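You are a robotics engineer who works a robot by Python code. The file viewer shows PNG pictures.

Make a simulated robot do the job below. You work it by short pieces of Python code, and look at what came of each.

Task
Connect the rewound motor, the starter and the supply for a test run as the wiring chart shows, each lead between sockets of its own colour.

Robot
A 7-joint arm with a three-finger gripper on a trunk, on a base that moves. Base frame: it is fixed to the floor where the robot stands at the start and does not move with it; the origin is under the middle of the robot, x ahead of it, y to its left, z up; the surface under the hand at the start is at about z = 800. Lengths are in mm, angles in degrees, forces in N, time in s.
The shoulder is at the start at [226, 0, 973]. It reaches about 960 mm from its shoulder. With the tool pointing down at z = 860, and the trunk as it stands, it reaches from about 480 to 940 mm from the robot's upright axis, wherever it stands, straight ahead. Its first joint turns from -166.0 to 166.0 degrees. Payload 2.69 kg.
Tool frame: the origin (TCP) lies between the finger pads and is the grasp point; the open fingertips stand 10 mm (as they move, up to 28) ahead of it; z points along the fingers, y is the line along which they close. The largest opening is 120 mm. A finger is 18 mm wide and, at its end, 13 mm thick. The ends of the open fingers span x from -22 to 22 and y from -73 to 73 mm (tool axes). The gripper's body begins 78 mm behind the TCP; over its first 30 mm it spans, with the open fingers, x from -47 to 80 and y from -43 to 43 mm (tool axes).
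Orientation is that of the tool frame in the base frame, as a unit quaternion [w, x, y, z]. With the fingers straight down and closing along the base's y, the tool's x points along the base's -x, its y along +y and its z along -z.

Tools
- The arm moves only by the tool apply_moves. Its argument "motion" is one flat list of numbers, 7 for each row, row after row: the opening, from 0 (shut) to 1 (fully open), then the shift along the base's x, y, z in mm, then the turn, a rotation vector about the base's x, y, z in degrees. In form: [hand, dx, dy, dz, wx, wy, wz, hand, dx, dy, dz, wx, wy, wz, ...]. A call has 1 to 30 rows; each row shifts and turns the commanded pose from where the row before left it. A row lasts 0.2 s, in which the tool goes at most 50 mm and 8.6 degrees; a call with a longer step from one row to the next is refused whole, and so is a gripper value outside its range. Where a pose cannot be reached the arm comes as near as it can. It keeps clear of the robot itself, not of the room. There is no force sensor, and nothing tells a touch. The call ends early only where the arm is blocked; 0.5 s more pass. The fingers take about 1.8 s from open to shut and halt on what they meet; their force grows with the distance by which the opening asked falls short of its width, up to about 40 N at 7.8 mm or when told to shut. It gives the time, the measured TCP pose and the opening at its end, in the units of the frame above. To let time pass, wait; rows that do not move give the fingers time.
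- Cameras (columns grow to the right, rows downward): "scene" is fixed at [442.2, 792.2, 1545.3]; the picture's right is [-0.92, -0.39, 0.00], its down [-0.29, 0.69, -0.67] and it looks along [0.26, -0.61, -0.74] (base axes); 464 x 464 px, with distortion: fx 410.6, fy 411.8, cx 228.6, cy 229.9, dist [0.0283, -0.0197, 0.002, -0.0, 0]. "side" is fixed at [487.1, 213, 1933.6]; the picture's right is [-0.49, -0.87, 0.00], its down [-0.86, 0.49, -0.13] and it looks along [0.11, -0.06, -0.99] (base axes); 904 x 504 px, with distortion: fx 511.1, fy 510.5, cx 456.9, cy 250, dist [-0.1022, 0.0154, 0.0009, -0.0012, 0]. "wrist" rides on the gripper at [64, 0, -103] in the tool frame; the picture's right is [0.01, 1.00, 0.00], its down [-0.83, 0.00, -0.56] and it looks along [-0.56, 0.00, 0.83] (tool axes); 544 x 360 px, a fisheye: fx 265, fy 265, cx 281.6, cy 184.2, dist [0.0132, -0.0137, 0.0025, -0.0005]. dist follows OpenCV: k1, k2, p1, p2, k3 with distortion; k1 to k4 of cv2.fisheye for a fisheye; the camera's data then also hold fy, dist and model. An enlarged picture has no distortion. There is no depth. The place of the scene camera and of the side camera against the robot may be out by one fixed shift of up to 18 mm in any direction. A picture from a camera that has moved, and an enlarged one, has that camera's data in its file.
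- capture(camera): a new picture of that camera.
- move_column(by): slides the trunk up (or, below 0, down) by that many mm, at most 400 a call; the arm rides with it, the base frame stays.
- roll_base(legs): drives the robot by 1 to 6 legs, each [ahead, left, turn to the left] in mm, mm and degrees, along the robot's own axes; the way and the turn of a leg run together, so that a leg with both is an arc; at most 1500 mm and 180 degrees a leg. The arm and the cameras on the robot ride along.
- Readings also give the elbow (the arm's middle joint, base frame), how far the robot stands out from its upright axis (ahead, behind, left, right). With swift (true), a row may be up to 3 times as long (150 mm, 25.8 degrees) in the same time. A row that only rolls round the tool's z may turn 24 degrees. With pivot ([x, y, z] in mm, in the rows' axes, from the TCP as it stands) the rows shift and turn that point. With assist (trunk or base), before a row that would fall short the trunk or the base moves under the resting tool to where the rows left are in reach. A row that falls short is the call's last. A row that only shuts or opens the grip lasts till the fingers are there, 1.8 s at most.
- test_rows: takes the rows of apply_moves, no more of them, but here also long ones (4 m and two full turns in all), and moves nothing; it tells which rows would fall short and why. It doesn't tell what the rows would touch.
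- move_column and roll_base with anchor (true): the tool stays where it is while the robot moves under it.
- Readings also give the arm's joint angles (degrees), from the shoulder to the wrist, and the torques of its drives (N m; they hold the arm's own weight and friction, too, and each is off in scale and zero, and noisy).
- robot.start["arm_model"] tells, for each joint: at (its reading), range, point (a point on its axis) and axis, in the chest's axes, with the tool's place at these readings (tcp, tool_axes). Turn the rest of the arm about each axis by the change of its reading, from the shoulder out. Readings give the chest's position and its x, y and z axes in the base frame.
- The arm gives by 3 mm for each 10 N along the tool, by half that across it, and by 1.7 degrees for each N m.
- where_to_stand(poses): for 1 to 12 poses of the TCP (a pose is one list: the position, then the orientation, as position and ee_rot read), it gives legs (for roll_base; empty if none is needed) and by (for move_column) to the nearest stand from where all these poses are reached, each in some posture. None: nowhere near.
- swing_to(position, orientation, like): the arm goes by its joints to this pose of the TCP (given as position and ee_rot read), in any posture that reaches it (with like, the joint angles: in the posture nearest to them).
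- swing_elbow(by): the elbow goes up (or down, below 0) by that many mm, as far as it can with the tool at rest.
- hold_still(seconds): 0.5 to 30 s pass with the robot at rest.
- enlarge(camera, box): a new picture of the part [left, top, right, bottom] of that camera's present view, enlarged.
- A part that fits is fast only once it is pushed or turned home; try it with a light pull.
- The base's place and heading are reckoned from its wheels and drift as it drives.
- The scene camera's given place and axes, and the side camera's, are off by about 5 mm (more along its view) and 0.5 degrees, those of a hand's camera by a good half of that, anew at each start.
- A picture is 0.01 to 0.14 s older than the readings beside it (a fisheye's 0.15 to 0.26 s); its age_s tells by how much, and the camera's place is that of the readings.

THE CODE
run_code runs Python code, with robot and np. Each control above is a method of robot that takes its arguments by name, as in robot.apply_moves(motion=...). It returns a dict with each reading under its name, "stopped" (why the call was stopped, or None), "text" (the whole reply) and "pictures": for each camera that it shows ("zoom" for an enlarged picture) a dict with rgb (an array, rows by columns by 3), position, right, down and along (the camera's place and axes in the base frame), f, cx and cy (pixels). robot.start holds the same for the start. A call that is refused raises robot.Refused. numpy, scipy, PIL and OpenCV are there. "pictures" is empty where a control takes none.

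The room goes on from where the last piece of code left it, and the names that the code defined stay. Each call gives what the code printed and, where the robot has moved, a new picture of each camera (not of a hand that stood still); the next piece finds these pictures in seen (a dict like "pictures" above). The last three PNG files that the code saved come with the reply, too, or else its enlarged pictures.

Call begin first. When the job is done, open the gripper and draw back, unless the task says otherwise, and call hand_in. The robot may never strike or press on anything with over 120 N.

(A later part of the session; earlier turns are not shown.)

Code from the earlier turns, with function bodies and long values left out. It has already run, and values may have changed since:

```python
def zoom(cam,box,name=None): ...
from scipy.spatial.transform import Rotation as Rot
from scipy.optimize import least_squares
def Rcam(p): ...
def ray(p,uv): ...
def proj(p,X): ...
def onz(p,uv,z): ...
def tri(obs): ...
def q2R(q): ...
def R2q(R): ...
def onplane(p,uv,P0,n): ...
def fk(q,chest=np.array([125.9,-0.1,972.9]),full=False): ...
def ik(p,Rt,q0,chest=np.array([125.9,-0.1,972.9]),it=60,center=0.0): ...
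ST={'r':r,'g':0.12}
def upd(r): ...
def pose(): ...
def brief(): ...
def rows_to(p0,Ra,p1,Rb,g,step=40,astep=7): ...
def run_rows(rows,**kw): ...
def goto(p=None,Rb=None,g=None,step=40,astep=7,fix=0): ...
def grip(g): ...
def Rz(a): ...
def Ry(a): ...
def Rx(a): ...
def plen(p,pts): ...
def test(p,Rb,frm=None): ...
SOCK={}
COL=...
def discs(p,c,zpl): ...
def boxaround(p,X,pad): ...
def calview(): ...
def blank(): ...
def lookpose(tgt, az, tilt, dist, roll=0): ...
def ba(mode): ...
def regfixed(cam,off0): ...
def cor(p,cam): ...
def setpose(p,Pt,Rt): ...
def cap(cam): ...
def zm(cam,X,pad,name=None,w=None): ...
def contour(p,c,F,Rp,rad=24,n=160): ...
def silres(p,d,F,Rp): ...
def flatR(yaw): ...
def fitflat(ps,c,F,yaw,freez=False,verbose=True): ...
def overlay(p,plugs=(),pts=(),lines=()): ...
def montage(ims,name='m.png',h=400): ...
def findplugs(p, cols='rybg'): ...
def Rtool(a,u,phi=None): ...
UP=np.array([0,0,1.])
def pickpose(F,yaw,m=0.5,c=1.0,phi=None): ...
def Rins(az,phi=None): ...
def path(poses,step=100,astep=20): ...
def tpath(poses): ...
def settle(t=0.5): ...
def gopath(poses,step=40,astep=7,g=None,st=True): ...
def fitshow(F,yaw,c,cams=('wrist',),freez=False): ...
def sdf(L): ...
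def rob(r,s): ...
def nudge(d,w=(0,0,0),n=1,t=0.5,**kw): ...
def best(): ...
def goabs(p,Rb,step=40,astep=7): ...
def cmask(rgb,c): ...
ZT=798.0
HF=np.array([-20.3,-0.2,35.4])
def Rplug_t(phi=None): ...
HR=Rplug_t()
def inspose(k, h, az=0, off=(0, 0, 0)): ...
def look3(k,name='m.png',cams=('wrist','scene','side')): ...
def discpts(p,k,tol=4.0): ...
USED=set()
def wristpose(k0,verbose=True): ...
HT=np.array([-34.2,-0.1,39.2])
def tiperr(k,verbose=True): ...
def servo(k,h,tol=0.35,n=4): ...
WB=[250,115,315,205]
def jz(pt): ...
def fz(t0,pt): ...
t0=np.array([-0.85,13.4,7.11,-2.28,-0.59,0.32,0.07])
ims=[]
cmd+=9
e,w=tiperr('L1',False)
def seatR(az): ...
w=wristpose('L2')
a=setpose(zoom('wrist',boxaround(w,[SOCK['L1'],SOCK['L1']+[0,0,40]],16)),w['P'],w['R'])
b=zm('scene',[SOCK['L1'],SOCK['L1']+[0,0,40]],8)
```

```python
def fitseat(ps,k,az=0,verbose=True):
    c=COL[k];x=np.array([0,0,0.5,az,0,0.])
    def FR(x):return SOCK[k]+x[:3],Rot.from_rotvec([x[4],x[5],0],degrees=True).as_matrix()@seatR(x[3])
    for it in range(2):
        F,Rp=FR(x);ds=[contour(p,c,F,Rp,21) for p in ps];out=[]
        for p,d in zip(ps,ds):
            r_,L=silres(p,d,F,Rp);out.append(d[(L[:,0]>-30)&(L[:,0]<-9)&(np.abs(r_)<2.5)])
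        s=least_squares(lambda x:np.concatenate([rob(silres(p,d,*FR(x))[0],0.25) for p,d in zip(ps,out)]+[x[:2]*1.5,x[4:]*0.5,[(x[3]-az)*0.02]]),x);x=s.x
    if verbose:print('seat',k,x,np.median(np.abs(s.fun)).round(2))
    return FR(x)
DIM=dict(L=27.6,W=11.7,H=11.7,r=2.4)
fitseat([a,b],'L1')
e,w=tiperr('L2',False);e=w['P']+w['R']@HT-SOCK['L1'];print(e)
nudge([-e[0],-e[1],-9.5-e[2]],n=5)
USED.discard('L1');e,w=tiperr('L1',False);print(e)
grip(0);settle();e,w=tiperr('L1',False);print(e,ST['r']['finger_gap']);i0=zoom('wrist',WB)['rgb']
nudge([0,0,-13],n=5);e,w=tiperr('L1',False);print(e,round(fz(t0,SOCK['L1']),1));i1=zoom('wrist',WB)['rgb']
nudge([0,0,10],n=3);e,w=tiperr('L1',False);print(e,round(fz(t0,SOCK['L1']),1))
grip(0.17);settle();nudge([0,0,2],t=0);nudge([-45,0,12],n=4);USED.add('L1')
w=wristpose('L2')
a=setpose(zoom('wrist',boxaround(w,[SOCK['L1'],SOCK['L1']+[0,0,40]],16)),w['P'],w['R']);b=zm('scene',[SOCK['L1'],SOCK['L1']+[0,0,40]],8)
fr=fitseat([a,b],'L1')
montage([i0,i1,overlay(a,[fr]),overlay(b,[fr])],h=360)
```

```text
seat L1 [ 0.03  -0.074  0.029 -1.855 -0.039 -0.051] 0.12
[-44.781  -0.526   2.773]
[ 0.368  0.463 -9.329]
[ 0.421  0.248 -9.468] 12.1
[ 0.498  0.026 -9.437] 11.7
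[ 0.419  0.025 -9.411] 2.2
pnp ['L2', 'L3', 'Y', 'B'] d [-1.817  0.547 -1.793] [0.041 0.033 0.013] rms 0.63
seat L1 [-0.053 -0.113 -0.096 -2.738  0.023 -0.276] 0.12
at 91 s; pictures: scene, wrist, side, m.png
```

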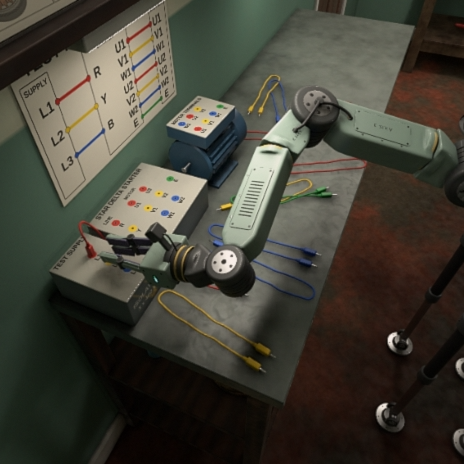

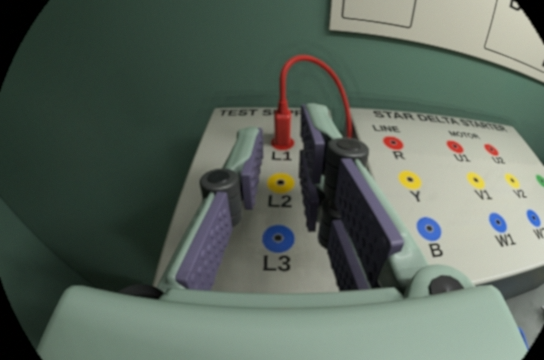

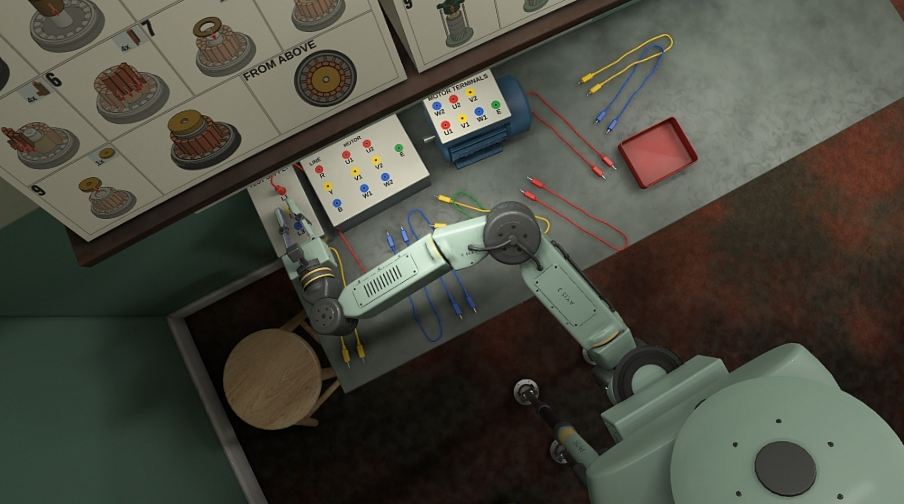

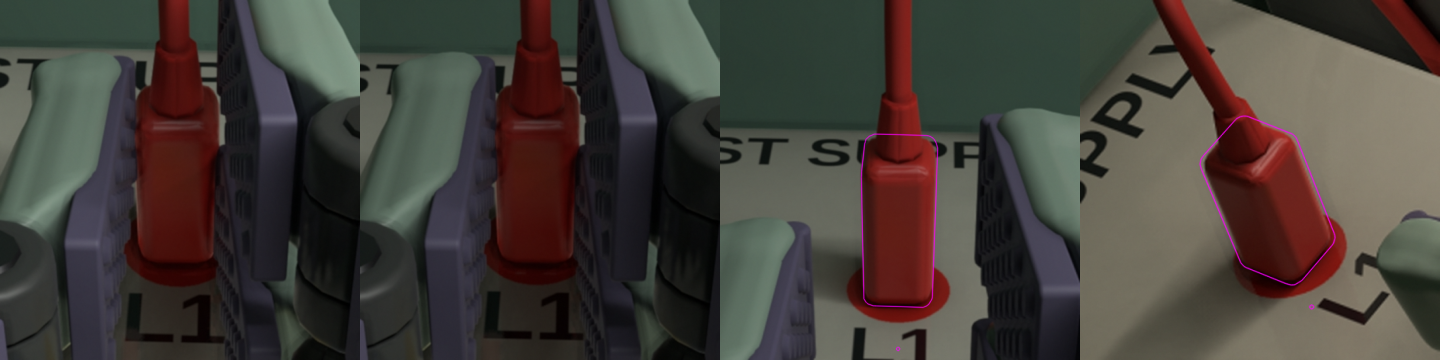

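```python
UC=28.7;AC=29.0
def pickpose(F,yaw,phi=None):
    a=Rz(yaw)[:,0];return np.r_[(F-AC*a)[:2],ZT+6+UC],Rtool(a,UP,phi)
def wfit(F,yaw,c,zfix=None,box=None):
    w=cap('wrist')
    if zfix is not None:w=setpose(w,np.r_[w['P'][:2],zfix],w['R'])
    z=setpose(zoom('wrist',box or boxaround(w,[F+14*Rz(yaw)[:,0],F-40*Rz(yaw)[:,0]],28)),w['P'],w['R'])
    F,yaw=fitflat([z],c,F,yaw);return F,yaw,z
def sidefind(c=None,box=(300,150,640,400)):
    z=cor(zoom('side',box),'side');o=findplugs(z,c or 'rybg')
    for x in o:print(x[0],x[1][:2].round(),round(x[2]))
    return o,z
def fithand(c,verbose=True):
    # refine the held plug in the tool frame from the wrist picture
    global HF,HR,HT
    z=setpose(zoom('wrist',[240,105,325,200]),np.zeros(3),np.eye(3));B=Rplug_t()
    def FR(x):return HF0+B[:,0]*x[0]+B[:,1]*x[1],B@Rot.from_rotvec([0,0,x[2]],degrees=True).as_matrix()
    HF0=HF.copy();x=np.array([0,-HF0@B[:,1],0.])
    for fs in(1.0,0.3):
        d=contour(z,c,*FR(x),21,300);r_,L=silres(z,d,*FR(x));d=d[(L[:,0]>-34)&(np.abs(r_)<3)]
        s=least_squares(lambda x:rob(silres(z,d,*FR(x))[0],fs),x);x=s.x
    HF,HR=FR(x);HT=HF+14*HR[:,0]
    if verbose:print('hand',x,HF,'a',(HF@B[:,0]).round(2),np.median(np.abs(s.fun)).round(2))
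    return overlay(z,[(HF,HR)])
def descend(c,F,yaw,g=0.19):
    F,yaw,z=wfit(F,yaw,c);p,Rb=pickpose(F,yaw);ST['g']=g;goabs(p+[0,0,18],Rb,step=20)
    F,yaw,z=wfit(F,yaw,c);p,Rb=pickpose(F,yaw);goabs(p+[0,0,3],Rb,step=8)
    F,yaw,z=wfit(F,yaw,c);p,Rb=pickpose(F,yaw);goabs(p+[0,0,-1.3],Rb,step=3)
    F,yaw,z=wfit(F,yaw,c,ZT+6+UC)
    t=(F-z['P'])@z['R'];print('in tool',t,'a',(t@Rplug_t()[:,0]).round(2),'TCP',best()[0]);return F,yaw,z
def close(c,F,z):
    global HF
    HF=(F-z['P'])@z['R'];grip(0);settle();nudge([0,0,25],n=3);print('gap',ST['r']['finger_gap']);return fithand(c)
P,R=best();gopath([(P+[-60,0,60],R),([620,330,960],pickpose(np.array([600,355,804.]),180)[1])],g=0.19)
o,z=sidefind('r');brief()
```

```text
r [ 613. -246.] -164
r [ 604. -213.] -166
r [919. 438.] -153
r [602. 350.] -174
r [304.   2.] -145
r [277.  75.] -129
pos [621.7, 330.3, 961.6] q [0.002, 0.993, 0.001, -0.121] gap 22.7 J [5.5, 107.1, -77.4, 78.8, -60.8, 107.8, 81.2] elbow [568.6, 4.2, 1087.8] chest [125.2, 0.2, 975.0] base [-0.0, -1.6, 0.2] stopped None
at 95 s; pictures: scene, wrist, side, 539_zoom.png
```

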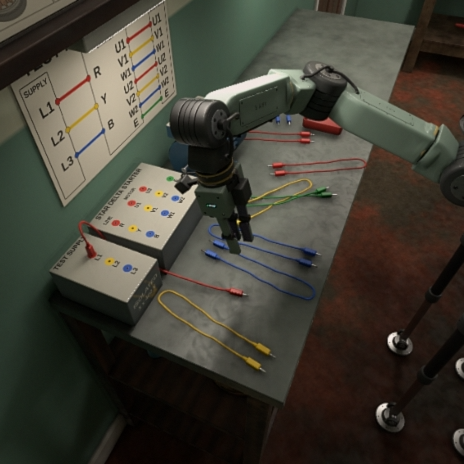

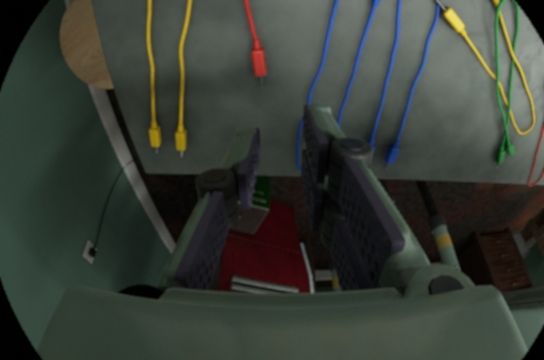

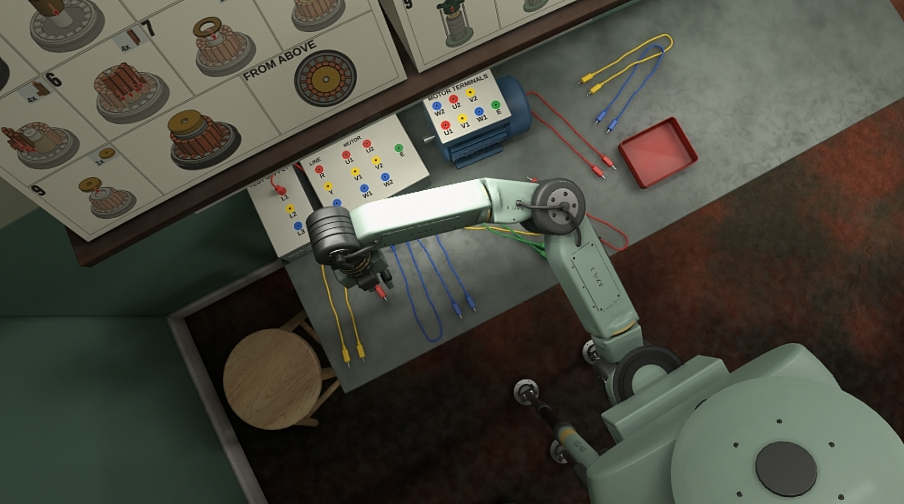

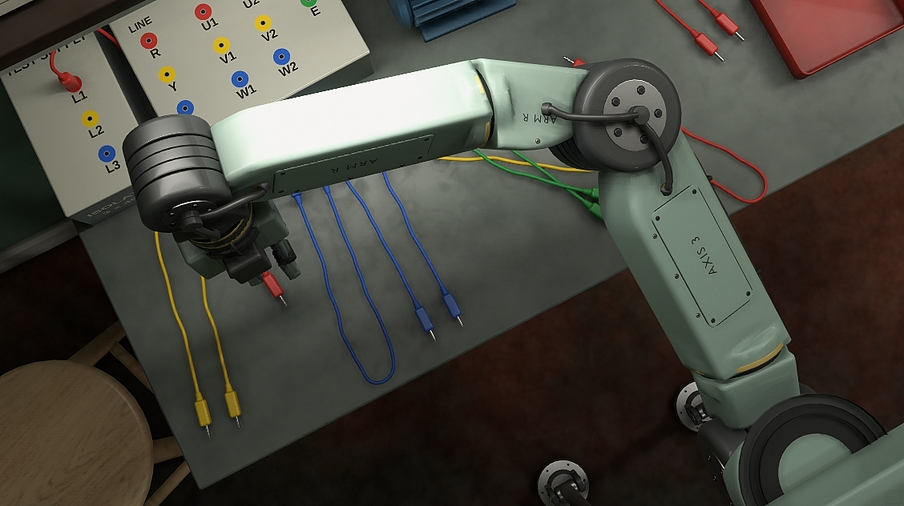

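```python
F=np.array([602,350,804.]);yw=-174
p,Rb=pickpose(F,yw);gopath([(p+[0,0,55],Rb)])
F,yw,z=descend('r',F,yw);i0=overlay(z,[(F,Rz(yw))])
i1=close('r',F,z)
montage([i0,i1,zm('scene',[F+[0,0,25]],20)['rgb']],h=360)
```

```text
fit [ 599.727  350.895 -175.509  804.   ] med 0.11 mean 0.05 inl 0.98 218
fit [ 600.531  350.694 -175.508  804.   ] med 0.1 mean 0.05 inl 0.98 161
fit [ 600.604  351.254 -176.001  804.   ] med 0.14 mean 0.07 inl 0.98 169
fit [ 598.938  350.542 -176.51   804.   ] med 0.15 mean 0.08 inl 0.93 178
in tool [-20.47   -0.971  34.829] a 28.29 TCP [627.367 351.615 832.978]
gap 11.9
hand [ 0.813  0.518 -0.711] [-21.258  -0.452  35.026] a 29.1 0.17
at 103 s; pictures: scene, wrist, side, m.png
```

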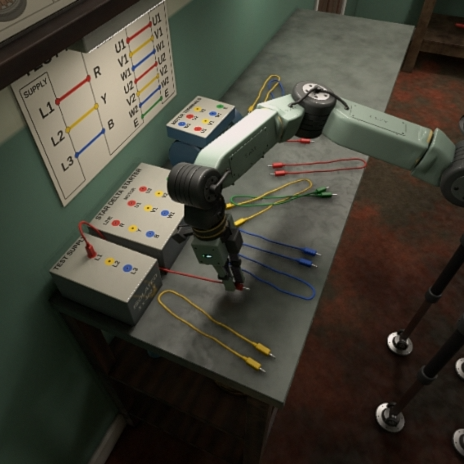

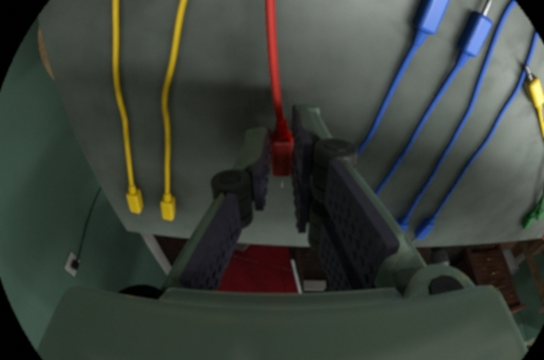

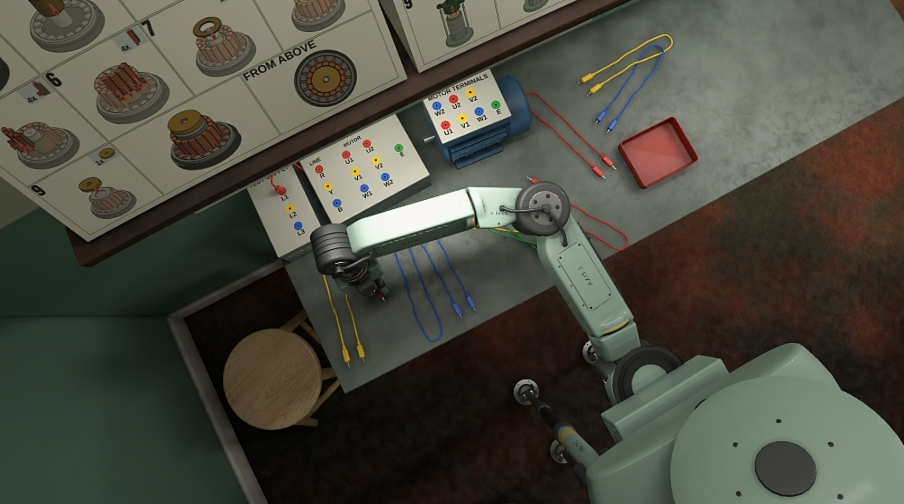

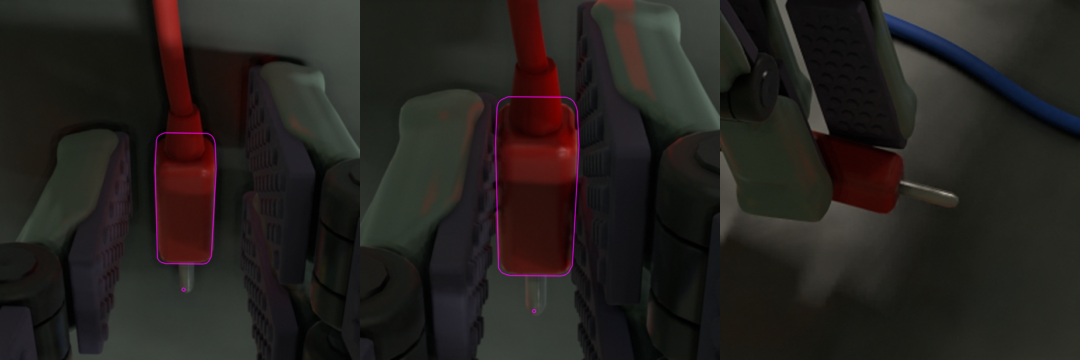

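```python
def fithand(c,verbose=True):
    global HF,HR,HT
    z=setpose(zoom('wrist',[240,105,325,200]),np.zeros(3),np.eye(3));B=Rplug_t()
    HF0=HF-B[:,1]*(HF@B[:,1])+np.array([0,-0.1,0])
    def FR(x):return HF0+B[:,0]*x[0]+B[:,1]*x[1],B@Rot.from_rotvec([0,0,x[2]],degrees=True).as_matrix()
    x=np.zeros(3)
    for fs in(1.0,0.3):
        d=contour(z,c,*FR(x),21,300);r_,L=silres(z,d,*FR(x));d=d[(L[:,0]>-34)&(np.abs(r_)<3)]
        s=least_squares(lambda x:np.r_[rob(silres(z,d,*FR(x))[0],fs),x[1]*8,x[2]*2],x);x=s.x
    HF,HR=FR(x);HT=HF+14*HR[:,0]
    if verbose:print('hand',x,HF,'a',(HF@B[:,0]).round(2),np.median(np.abs(s.fun)).round(2))
    return overlay(z,[(HF,HR)])
BIAS=np.array([1.5,0.5,1.5])
def hover(k,az=0,h=5):
    pi,Ri=inspose(k,h+3,az);goabs(pi+BIAS,Ri,step=8)
    ok,e,w=servo(k,h)
    a=setpose(zoom('wrist',[250,125,315,210]),w['P'],w['R']);b=zm('scene',[SOCK[k],SOCK[k]+[0,0,30]],9)
    tip=w['P']+w['R']@HT
    return ok,[overlay(a,[],[SOCK[k],tip]),overlay(b,[],[SOCK[k],tip])]
fithand('r')
P,R=best()
gopath([(P+[30,-15,50],R),inspose('R',70,0,(-110,-15,0)),inspose('R',35,0,(0,-5,0))],step=25,astep=6);brief()
```

```text
hand [-0.018 -0.065  0.035] [-21.24   -0.165  35.021] a 29.08 0.22
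pos [869.8, 327.2, 965.8] q [-0.002, 0.788, 0.004, 0.616] gap 11.9 J [9.7, 107.9, -99.0, 97.0, -150.4, 81.7, 98.9] elbow [571.5, -23.3, 1078.3] chest [126.2, 0.8, 974.3] base [-0.0, -1.6, 0.2] stopped None
at 109 s; pictures: scene, wrist, side, 570_zoom.png
```

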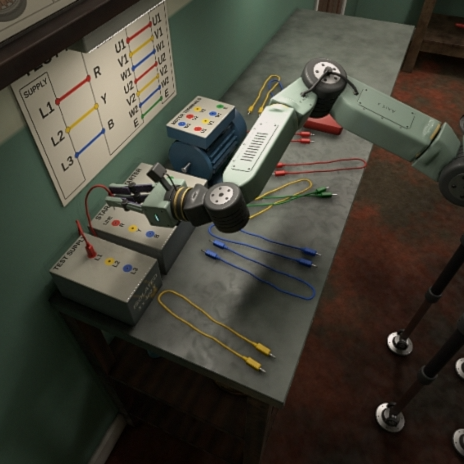

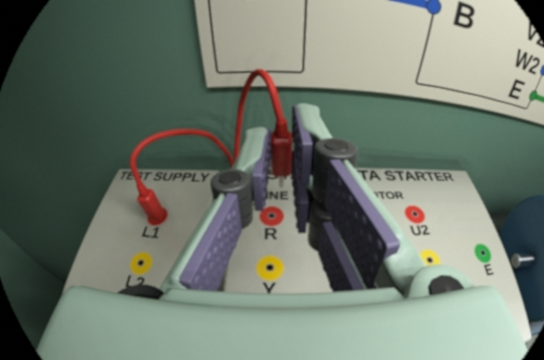

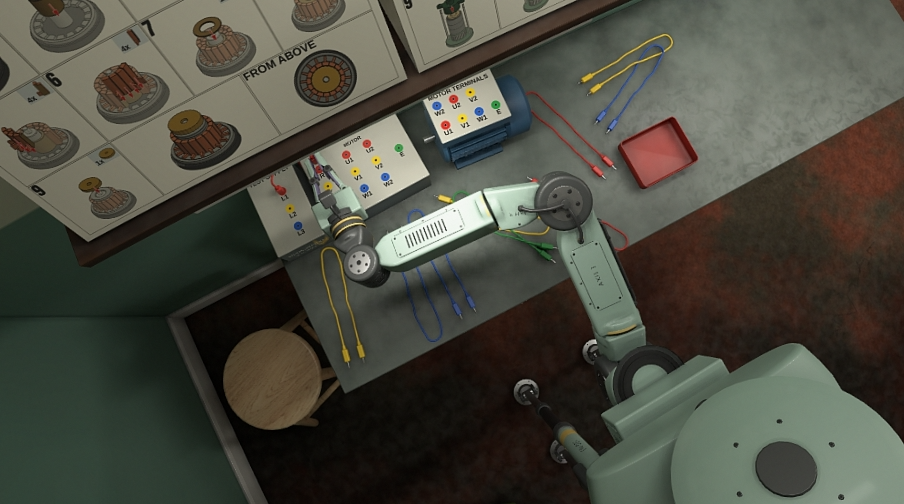

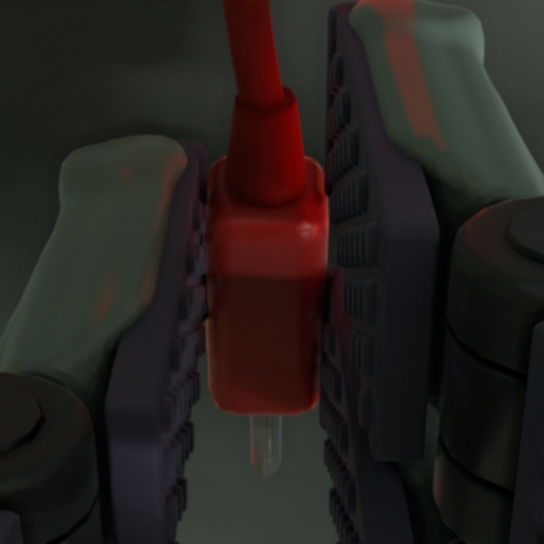

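```python
def push(k):
    e,w=tiperr(k,False);h0=e[2]
    nudge([0,0,-1.0-h0],n=3);T0_=np.array(ST['r']['joint torques'])
    nudge([0,0,-7],n=3);e,w=tiperr(k,False);print(' at -8:',e,round(fz(T0_,SOCK[k]),1))
    if e[2]>-2.5:
        print('did not enter');nudge([0,0,12],n=3);return False
    nudge([0,0,-18],n=7);e,w=tiperr(k,False);Fz=fz(T0_,SOCK[k]);print(' at -26:',e,round(Fz,1),len(w['obs']));c=-26
    if e[2]>-12.6 and Fz<14:
        nudge([0,0,-5],n=3);c-=5;e,w=tiperr(k,False);Fz=fz(T0_,SOCK[k]);print(' at -31:',e,round(Fz,1))
    nudge([0,0,-16.5-c],n=3);e,w=tiperr(k,False);print(' eased:',e,round(fz(T0_,SOCK[k]),1),'gap',ST['r']['finger_gap'])
    return e[2]<-12.3
def release(k,az=0,g=0.16,back=42):
    grip(g);settle();h=Rz(az)[:,0]
    nudge([0,0,5],n=1,t=0);nudge(-back*h+[0,0,10],n=4);USED.add(k)
    return checkseat(k,az)
def checkseat(k,az=0):
    w=wristpose(k,False)
    a=setpose(zoom('wrist',boxaround(w,[SOCK[k],SOCK[k]+[0,0,40]],16)),w['P'],w['R']);b=zm('scene',[SOCK[k],SOCK[k]+[0,0,40]],8)
    fr=fitseat([a,b],k,az);return [a['rgb'],b['rgb']]
ok,ims=hover('R')
if ok and push('R'):ims+=release('R')
montage(ims,h=340)
```

```text
tip [-0.039 -0.221  8.954] 6
  tip [-0.456  0.692  4.904] 5
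  tip [-0.02  -0.202  4.908] 7
 at -8: [ 0.712 -0.048 -6.958] 2.3
 at -26: [  0.884  -0.04  -13.941] 15.6 6
 eased: [  0.72   -0.035 -13.955] 3.8 gap 11.9
seat R [ 0.014 -0.013 -0.266 -0.327  0.019 -0.048] 0.12
at 122 s; pictures: scene, wrist, side, m.png
```

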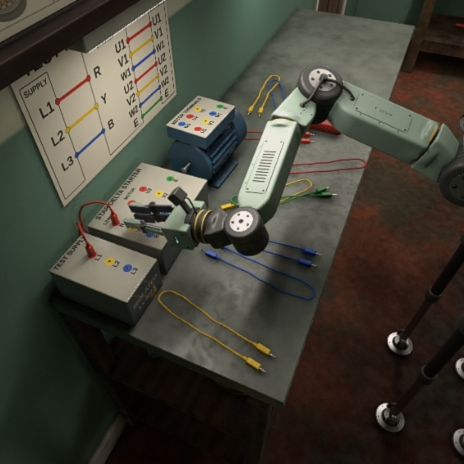

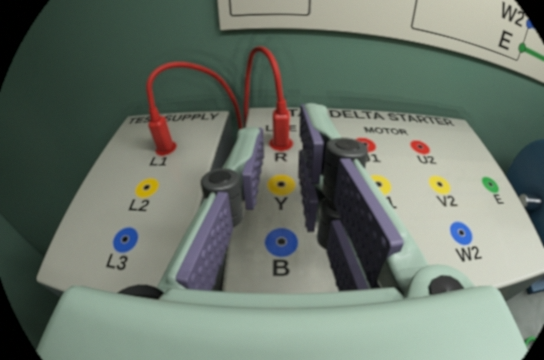

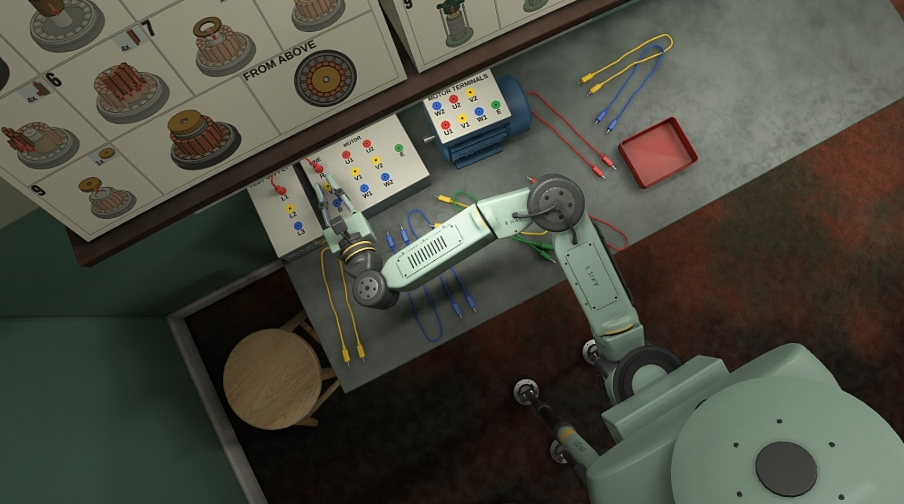

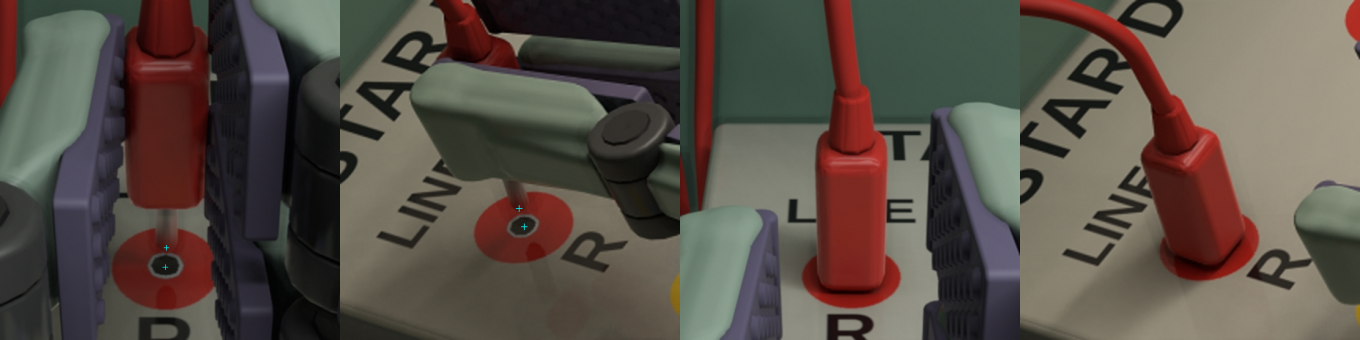

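```python
_fh=fithand
def fithand(c,verbose=True):
    global HT
    im=_fh(c,verbose);HT=HT+0.5*HR[:,2];return im
def topick(F,yw,via=(),h=55,g=0.19):
    p,Rb=pickpose(np.array(F,float),yw);return gopath(list(via)+[(p+[0,0,h+60],Rb),(p+[0,0,h],Rb)],g=g)
def pick(c,F,yw,g=0.19):
    F,yw,z=descend(c,np.array(F,float),yw,g);i0=overlay(z,[(F,Rz(yw))])
    t=(F-z['P'])@z['R']
    if abs(t@Rplug_t()[:,0]-AC)>1.6 or abs(t[1])>2.5:print('not centred');return False,[i0]
    i1=close(c,F,z);return 11<ST['r']['finger_gap']<13,[i0,i1]
def backoff(az=0,d=60,up=60):
    P,R=best();return (P-d*Rz(az)[:,0]+[0,0,up],R)
ims=[]
if topick([507,454,804],167,[backoff()]):
    ok,ims=pick('y',[507,454,804],167)
    if ok:
        P,R=best();gopath([(P+[20,-10,60],R),inspose('Y',70,0,(-110,10,0)),inspose('Y',30,0,(0,0,0))],step=25,astep=6)
brief();montage(ims,h=300)
```

```text
fit [506.746 454.267 167.018 804.   ] med 0.18 mean 0.17 inl 1.0 148
fit [507.239 454.372 167.009 804.   ] med 0.14 mean 0.1 inl 0.99 163
fit [507.757 454.913 166.671 804.   ] med 0.1 mean 0.03 inl 0.98 165
fit [506.897 454.86  166.338 804.   ] med 0.1 mean 0.0 inl 0.98 173
in tool [-21.945   0.222  34.897] a 29.74 TCP [535.801 448.512 831.979]
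gap 12.2
hand [ 0.454 -0.039 -0.221] [-22.385  -0.139  35.007] a 30.19 0.19
pos [827.9, 333.9, 961.5] q [0.004, 0.787, -0.002, 0.618] gap 12.5 J [8.7, 109.6, -99.6, 103.0, -149.0, 88.0, 102.8] elbow [565.6, -19.0, 1089.3] chest [125.2, 0.3, 974.5] base [-0.0, -1.6, 0.2] stopped None
at 139 s; pictures: scene, wrist, side, m.png
```

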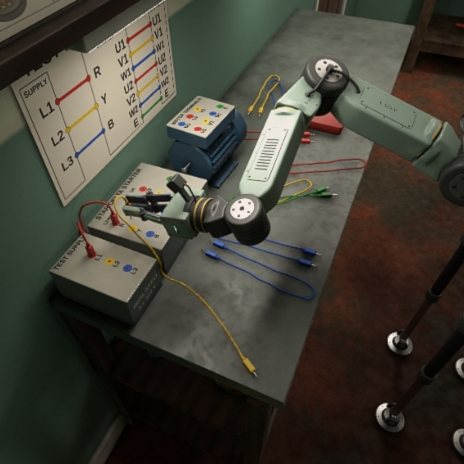

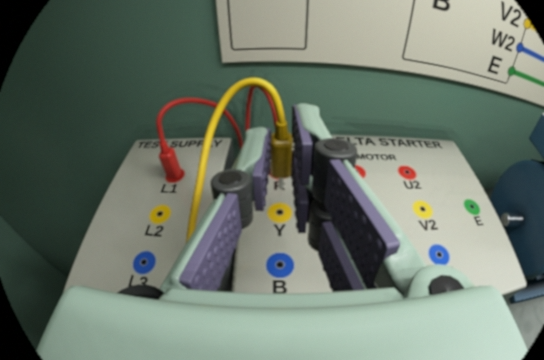

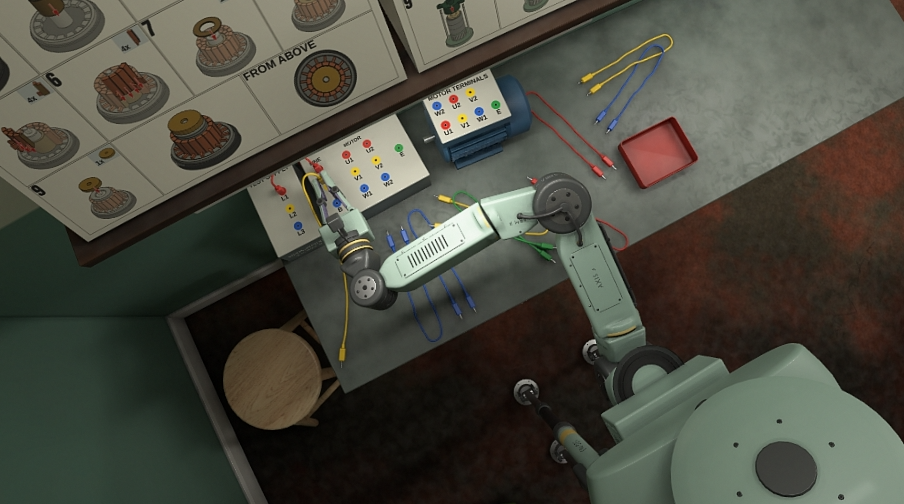

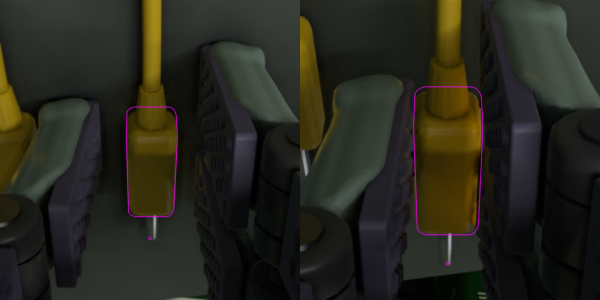

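```python
w=wristpose('Y');F=w['P']+w['R']@HF;Rp=w['R']@HR
a=setpose(zoom('wrist',[245,105,320,200]),w['P'],w['R']);b=zm('scene',[F+14*Rp[:,0],F-36*Rp[:,0]],9);c=zm('side',[F+14*Rp[:,0],F-36*Rp[:,0]],9)
montage([overlay(a,[(F,Rp)]),overlay(b,[(F,Rp)]),overlay(c,[(F,Rp)])[:,200:704]],h=464)
```

```text
pnp ['L2', 'L3', 'Y', 'B', 'sU2', 'sV2', 'sW2', 'sE'] d [-1.876 -0.523 -1.66 ] [ 0.018 -0.045  0.094] rms 0.51
at 139 s; pictures: m.png
```

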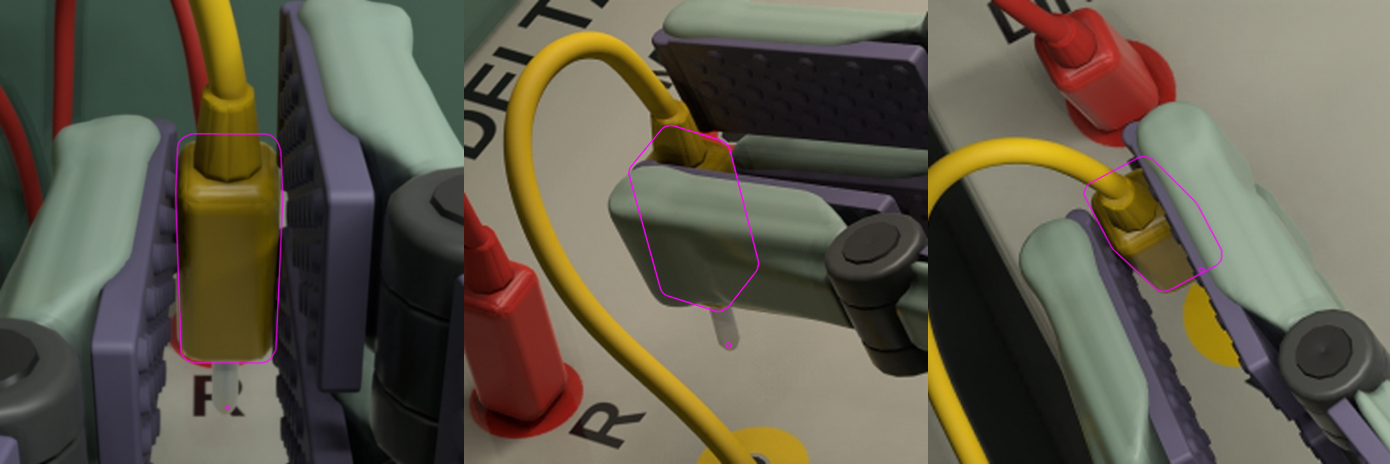

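```python
def insert(k,az=0,**kw):
    ok,ims=hover(k,az)
    ok=ok and push(k)
    if ok:ims+=release(k,az,**kw)
    else:ims.append(zoom('wrist',WB)['rgb'])
    return ok,ims
ok,ims=insert('Y');print(ok)
montage(ims,h=300)
if ok:o,z=sidefind('y',(300,200,480,400))
```

```text
tip [-0.784  0.401  7.919] 9
  tip [-0.597 -0.089  4.825] 10
  tip [0.311 0.281 5.945] 9
  tip [-0.597 -0.11   4.848] 10
  tip [0.36  0.278 4.884] 10
 at -8: [ 0.263 -0.355 -6.859] 2.0
 at -26: [  0.392  -0.29  -14.096] 14.3 4
 eased: [  0.261  -0.289 -14.093] 3.1 gap 12.5
seat Y [ 0.297 -0.097 -0.271  1.033  0.805  0.525] 0.11
True
y [686. 175.] 57
y [525. 496.] 146
at 155 s; pictures: scene, wrist, side, m.png
```

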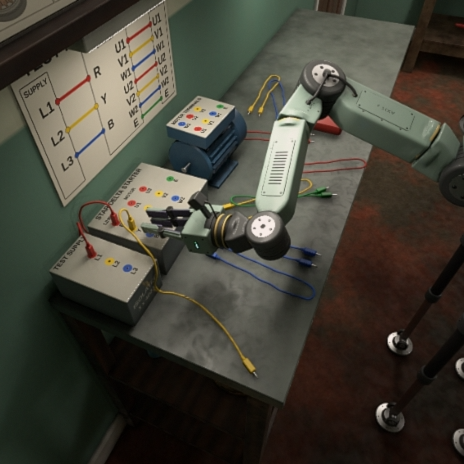

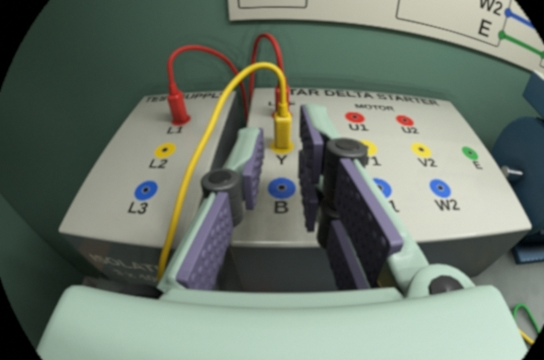

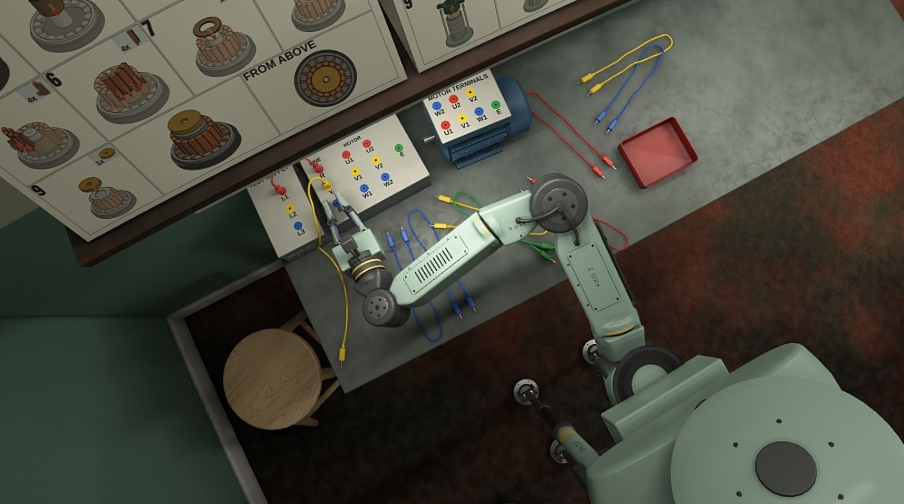

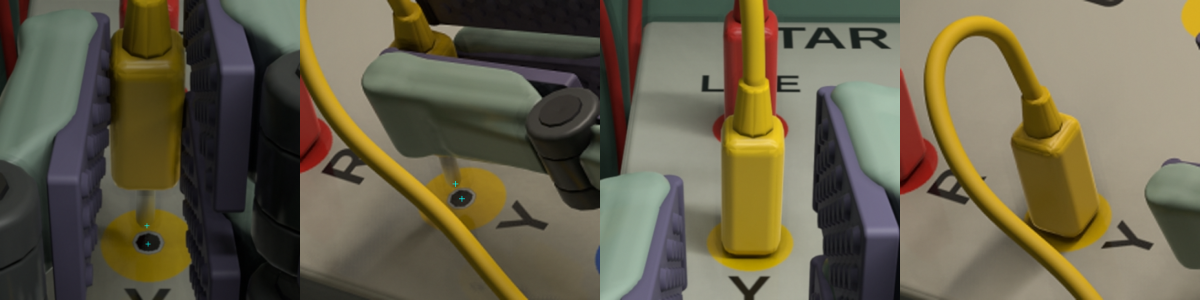

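```python
def servo(k,h,tol=0.6,n=4):
    for i in range(n):
        e,w=tiperr(k,False)
        if np.linalg.norm(e[:2])<tol and abs(e[2]-h)<1.5:print('  tip',e,len(w['obs']));return True,e,w
        g=0.6 if np.linalg.norm(e[:2])<1.0 else 1.0
        nudge([-e[0]*g,-e[1]*g,h-e[2]])
    e,w=tiperr(k,False);print('  tip',e,len(w['obs']));return np.linalg.norm(e[:2])<0.8,e,w
ims=[]
if topick([525,496,804],146,[backoff()]):
    ok,ims=pick('y',[525,496,804],146)
    if ok:
        P,R=best();gopath([(P+[30,-20,60],R),inspose('L2',90,0,(-110,0,0)),inspose('L2',75,0,(0,-10,0)),inspose('L2',30,0,(0,0,0))],step=25,astep=6)
brief();montage(ims,h=260)
```

```text
fit [522.814 497.699 146.608 804.   ] med 0.17 mean 0.13 inl 1.0 218
fit [523.156 497.966 146.755 804.   ] med 0.14 mean 0.11 inl 0.99 163
fit [522.36  498.149 146.782 804.   ] med 0.14 mean 0.11 inl 1.0 166
fit [522.888 498.142 146.771 804.   ] med 0.13 mean 0.1 inl 0.93 181
in tool [-21.279  -0.03   34.808] a 29.07 TCP [547.069 482.143 832.05 ]
gap 11.7
hand [ 0.738 -0.017 -0.045] [-21.995  -0.117  34.987] a 29.81 0.15
pos [822.9, 427.9, 962.4] q [0.003, 0.787, -0.002, 0.617] gap 11.7 J [-7.0, 109.5, -104.1, 87.9, -145.8, 87.5, 102.2] elbow [562.0, 75.2, 1084.7] chest [126.0, 0.7, 973.5] base [-0.0, -1.6, 0.2] stopped None
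at 172 s; pictures: scene, wrist, side, m.png
```

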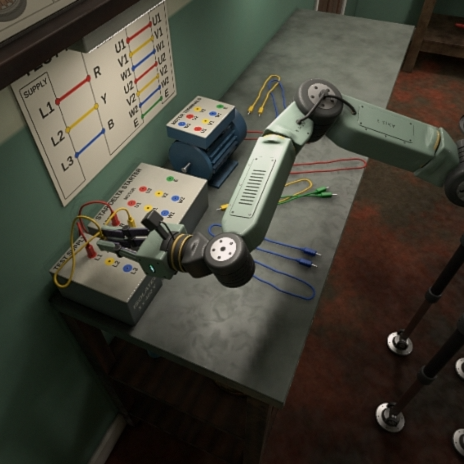

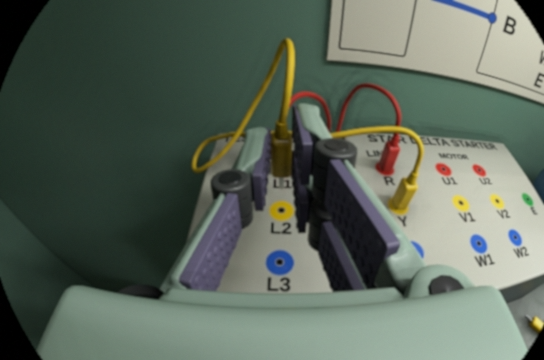

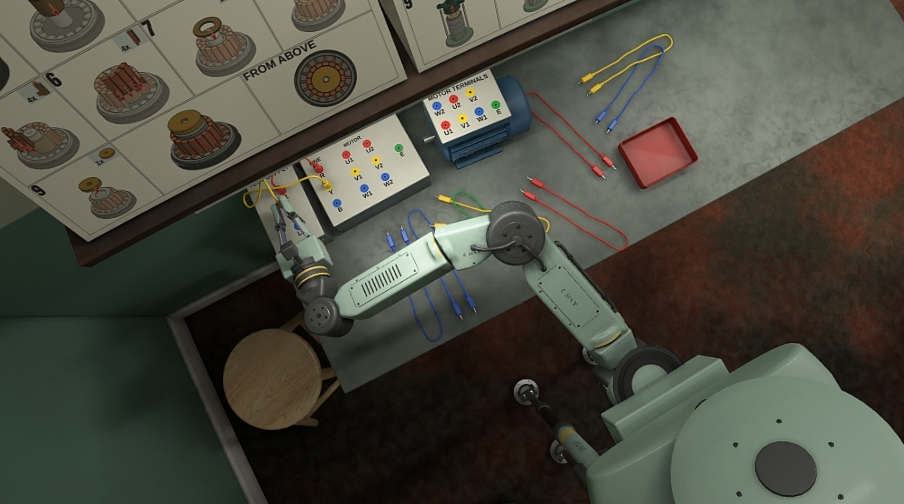

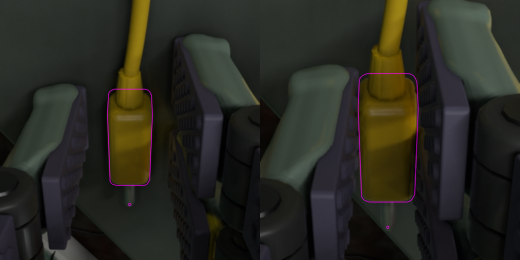

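```python
ok,ims=insert('L2');print(ok)
montage(ims,h=300)
```

```text
tip [-0.328  0.037  4.735] 4
 at -8: [ 0.122 -0.042 -6.72 ] 2.4
 at -26: [  0.33   -0.019 -13.854] 16.2 4
 eased: [  0.145  -0.052 -13.775] 4.2 gap 11.7
seat L2 [ 0.051 -0.077 -0.142 -0.81   0.187  0.006] 0.13
True
at 184 s; pictures: scene, wrist, side, m.png
```

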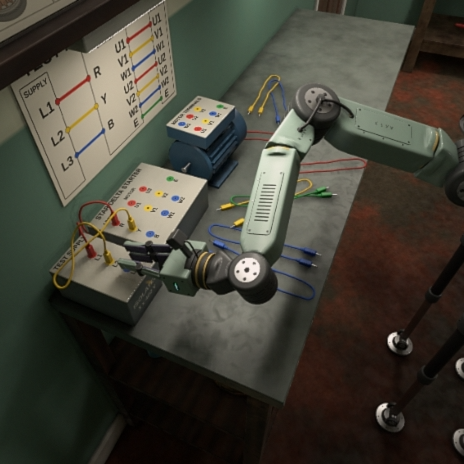

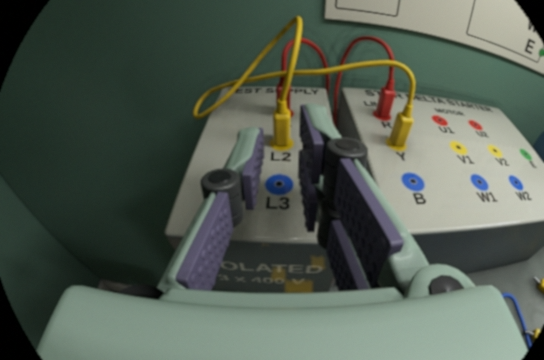

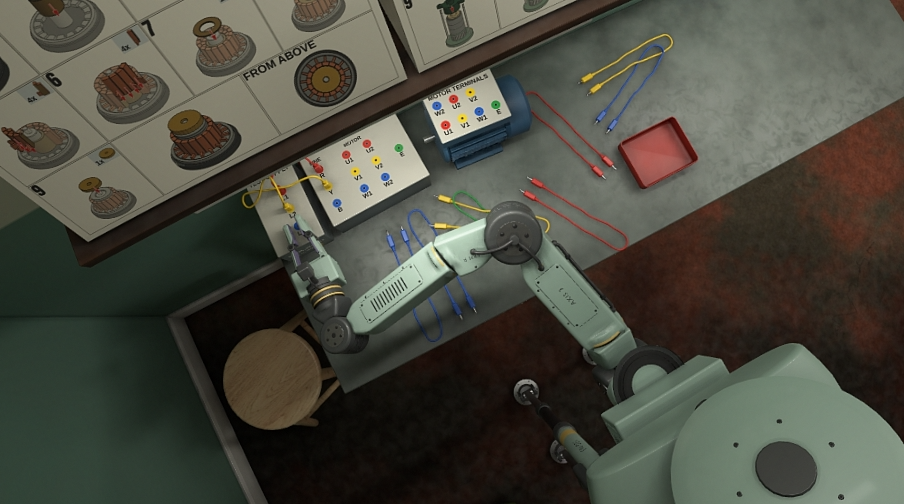

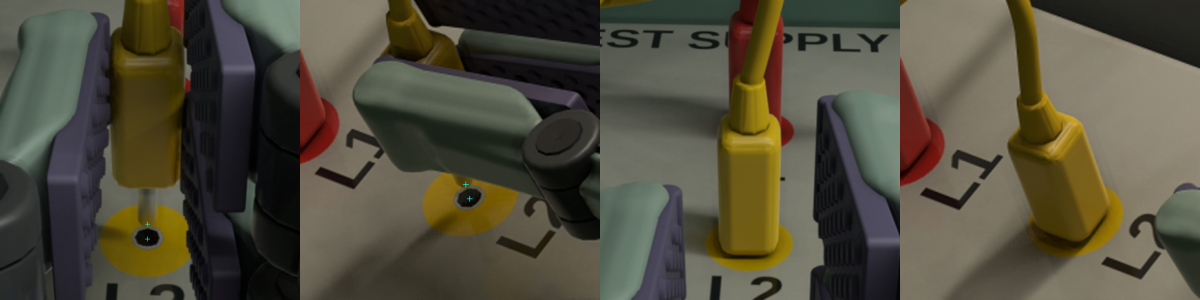

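```python
P,R=backoff()
gopath([(P,R),([640,330,990],Rtool(Rz(180)[:,0],UP)),([640,300,990],Rtool(Rz(270)[:,0],UP)),([660,280,960],Rtool(Rz(0)[:,0],UP))],g=0.19);brief()
def wfind(c=None,box=(120,0,440,150)):
    z=cor(zoom('wrist',box),'wrist');o=findplugs(z,c or 'rybg')
    for x in o:print(x[0],x[1][:2].round(),round(x[2]))
    return o,z
o,z=wfind('b');montage([z['rgb']],h=300)
```

```text
pos [658.5, 278.9, 960.6] q [0.127, 0.003, 0.992, 0.001] gap 23.3 J [17.0, 107.3, -71.6, 100.5, -83.9, 103.1, -94.4] elbow [561.0, -71.3, 1090.9] chest [126.5, 0.5, 972.4] base [-0.0, -1.6, 0.2] stopped None
b [710. 243.] -9
b [715. 276.] -8
at 194 s; pictures: scene, wrist, side, m.png
```

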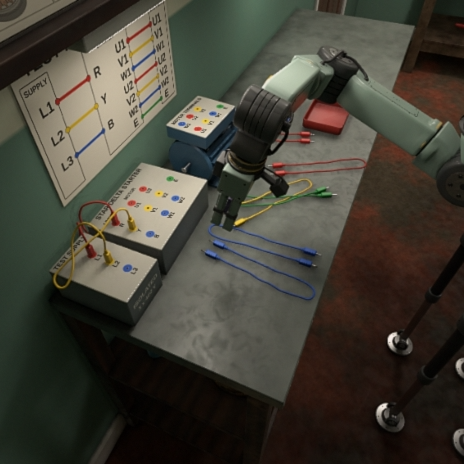

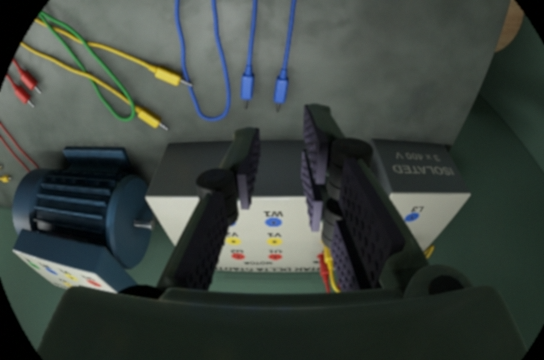

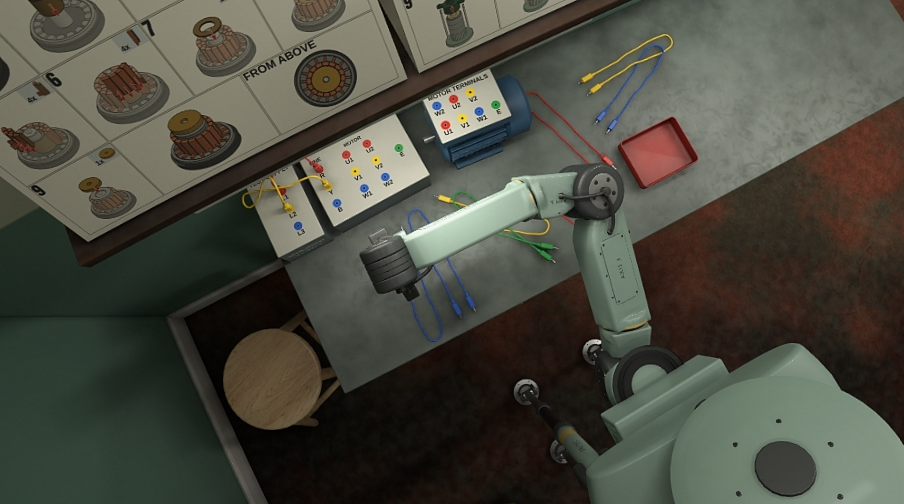

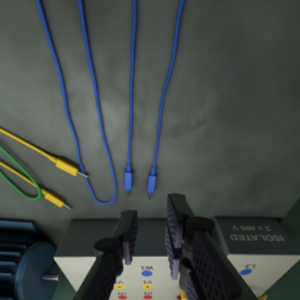

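```python
def Rflat(yw):return Rtool(Rz(yw)[:,0],UP)
def holdpose(F,Rt):return np.array(F,float)-Rt@HF,Rt
ims=[]
if topick([715,276,804],-8):
    ok,ims=pick('b',[715,276,804],-8)
    if ok:
        gopath([holdpose([700,300,900],Rflat(-8)),holdpose([660,350,915],Rflat(-95)),holdpose([630,400,915],Rflat(-180)),inspose('L3',75,0,(-70,0,0)),inspose('L3',30,0,(0,0,0))],step=25,astep=7)
brief();montage(ims,h=260)
```

```text
fit [716.331 275.838  -8.185 804.   ] med 0.06 mean -0.02 inl 0.99 220
fit [715.268 276.03   -8.253 804.   ] med 0.08 mean -0.06 inl 0.98 162
fit [715.755 275.793  -8.21  804.   ] med 0.06 mean -0.03 inl 0.99 164
fit [716.686 276.622  -8.188 804.   ] med 0.07 mean -0.02 inl 0.89 182
in tool [-21.266  -0.159  34.929] a 29.08 TCP [687.852 280.771 832.226]
gap 12.1
hand [ 0.829 -0.098  0.245] [-22.071  -0.198  35.129] a 29.91 0.35
pos [780.9, 429.1, 961.0] q [-0.001, 0.788, 0.001, 0.616] gap 12.0 J [-7.2, 112.2, -104.7, 94.6, -143.1, 91.7, 106.2] elbow [554.7, 72.8, 1100.6] chest [125.2, 0.5, 973.5] base [-0.0, -1.6, 0.2] stopped None
at 213 s; pictures: scene, wrist, side, m.png
```

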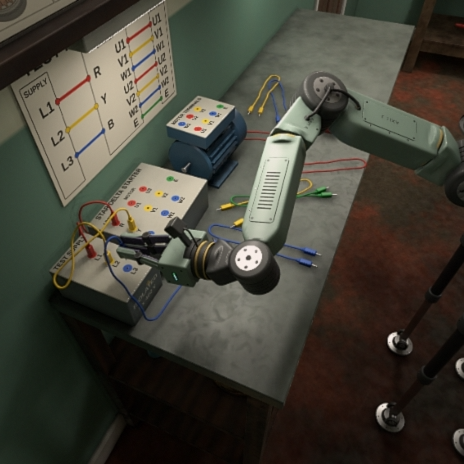

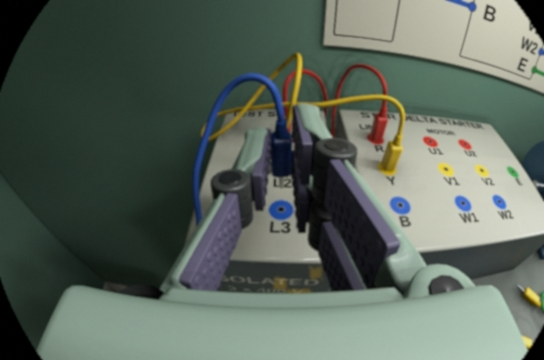

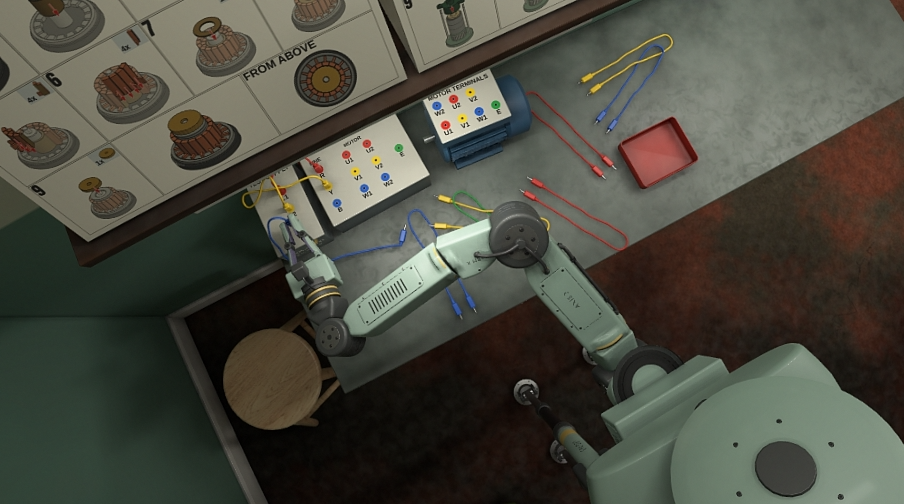

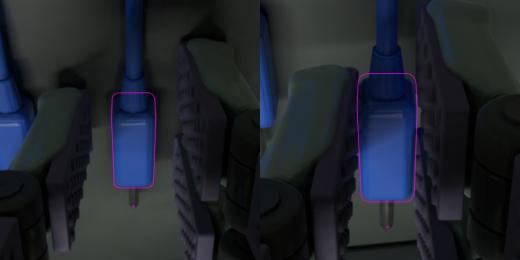

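```python
ok,ims=insert('L3');print(ok)
montage(ims,h=280)
if ok:o,z=sidefind('b',(340,190,480,330))
```

```text
tip [-0.39  -0.482  5.042] 3
 at -8: [ 0.252 -0.12  -7.168] 2.3
 at -26: [  0.227   0.044 -14.04 ] 14.6 5
 eased: [  0.298  -0.117 -14.175] 3.7 gap 12.0
seat L3 [ 0.397  0.059 -0.602  1.279  0.482  0.753] 0.24
True
b [829. 438.] -143
b [485. 189.] 178
b [487. 223.] 179
at 228 s; pictures: scene, wrist, side, m.png
```

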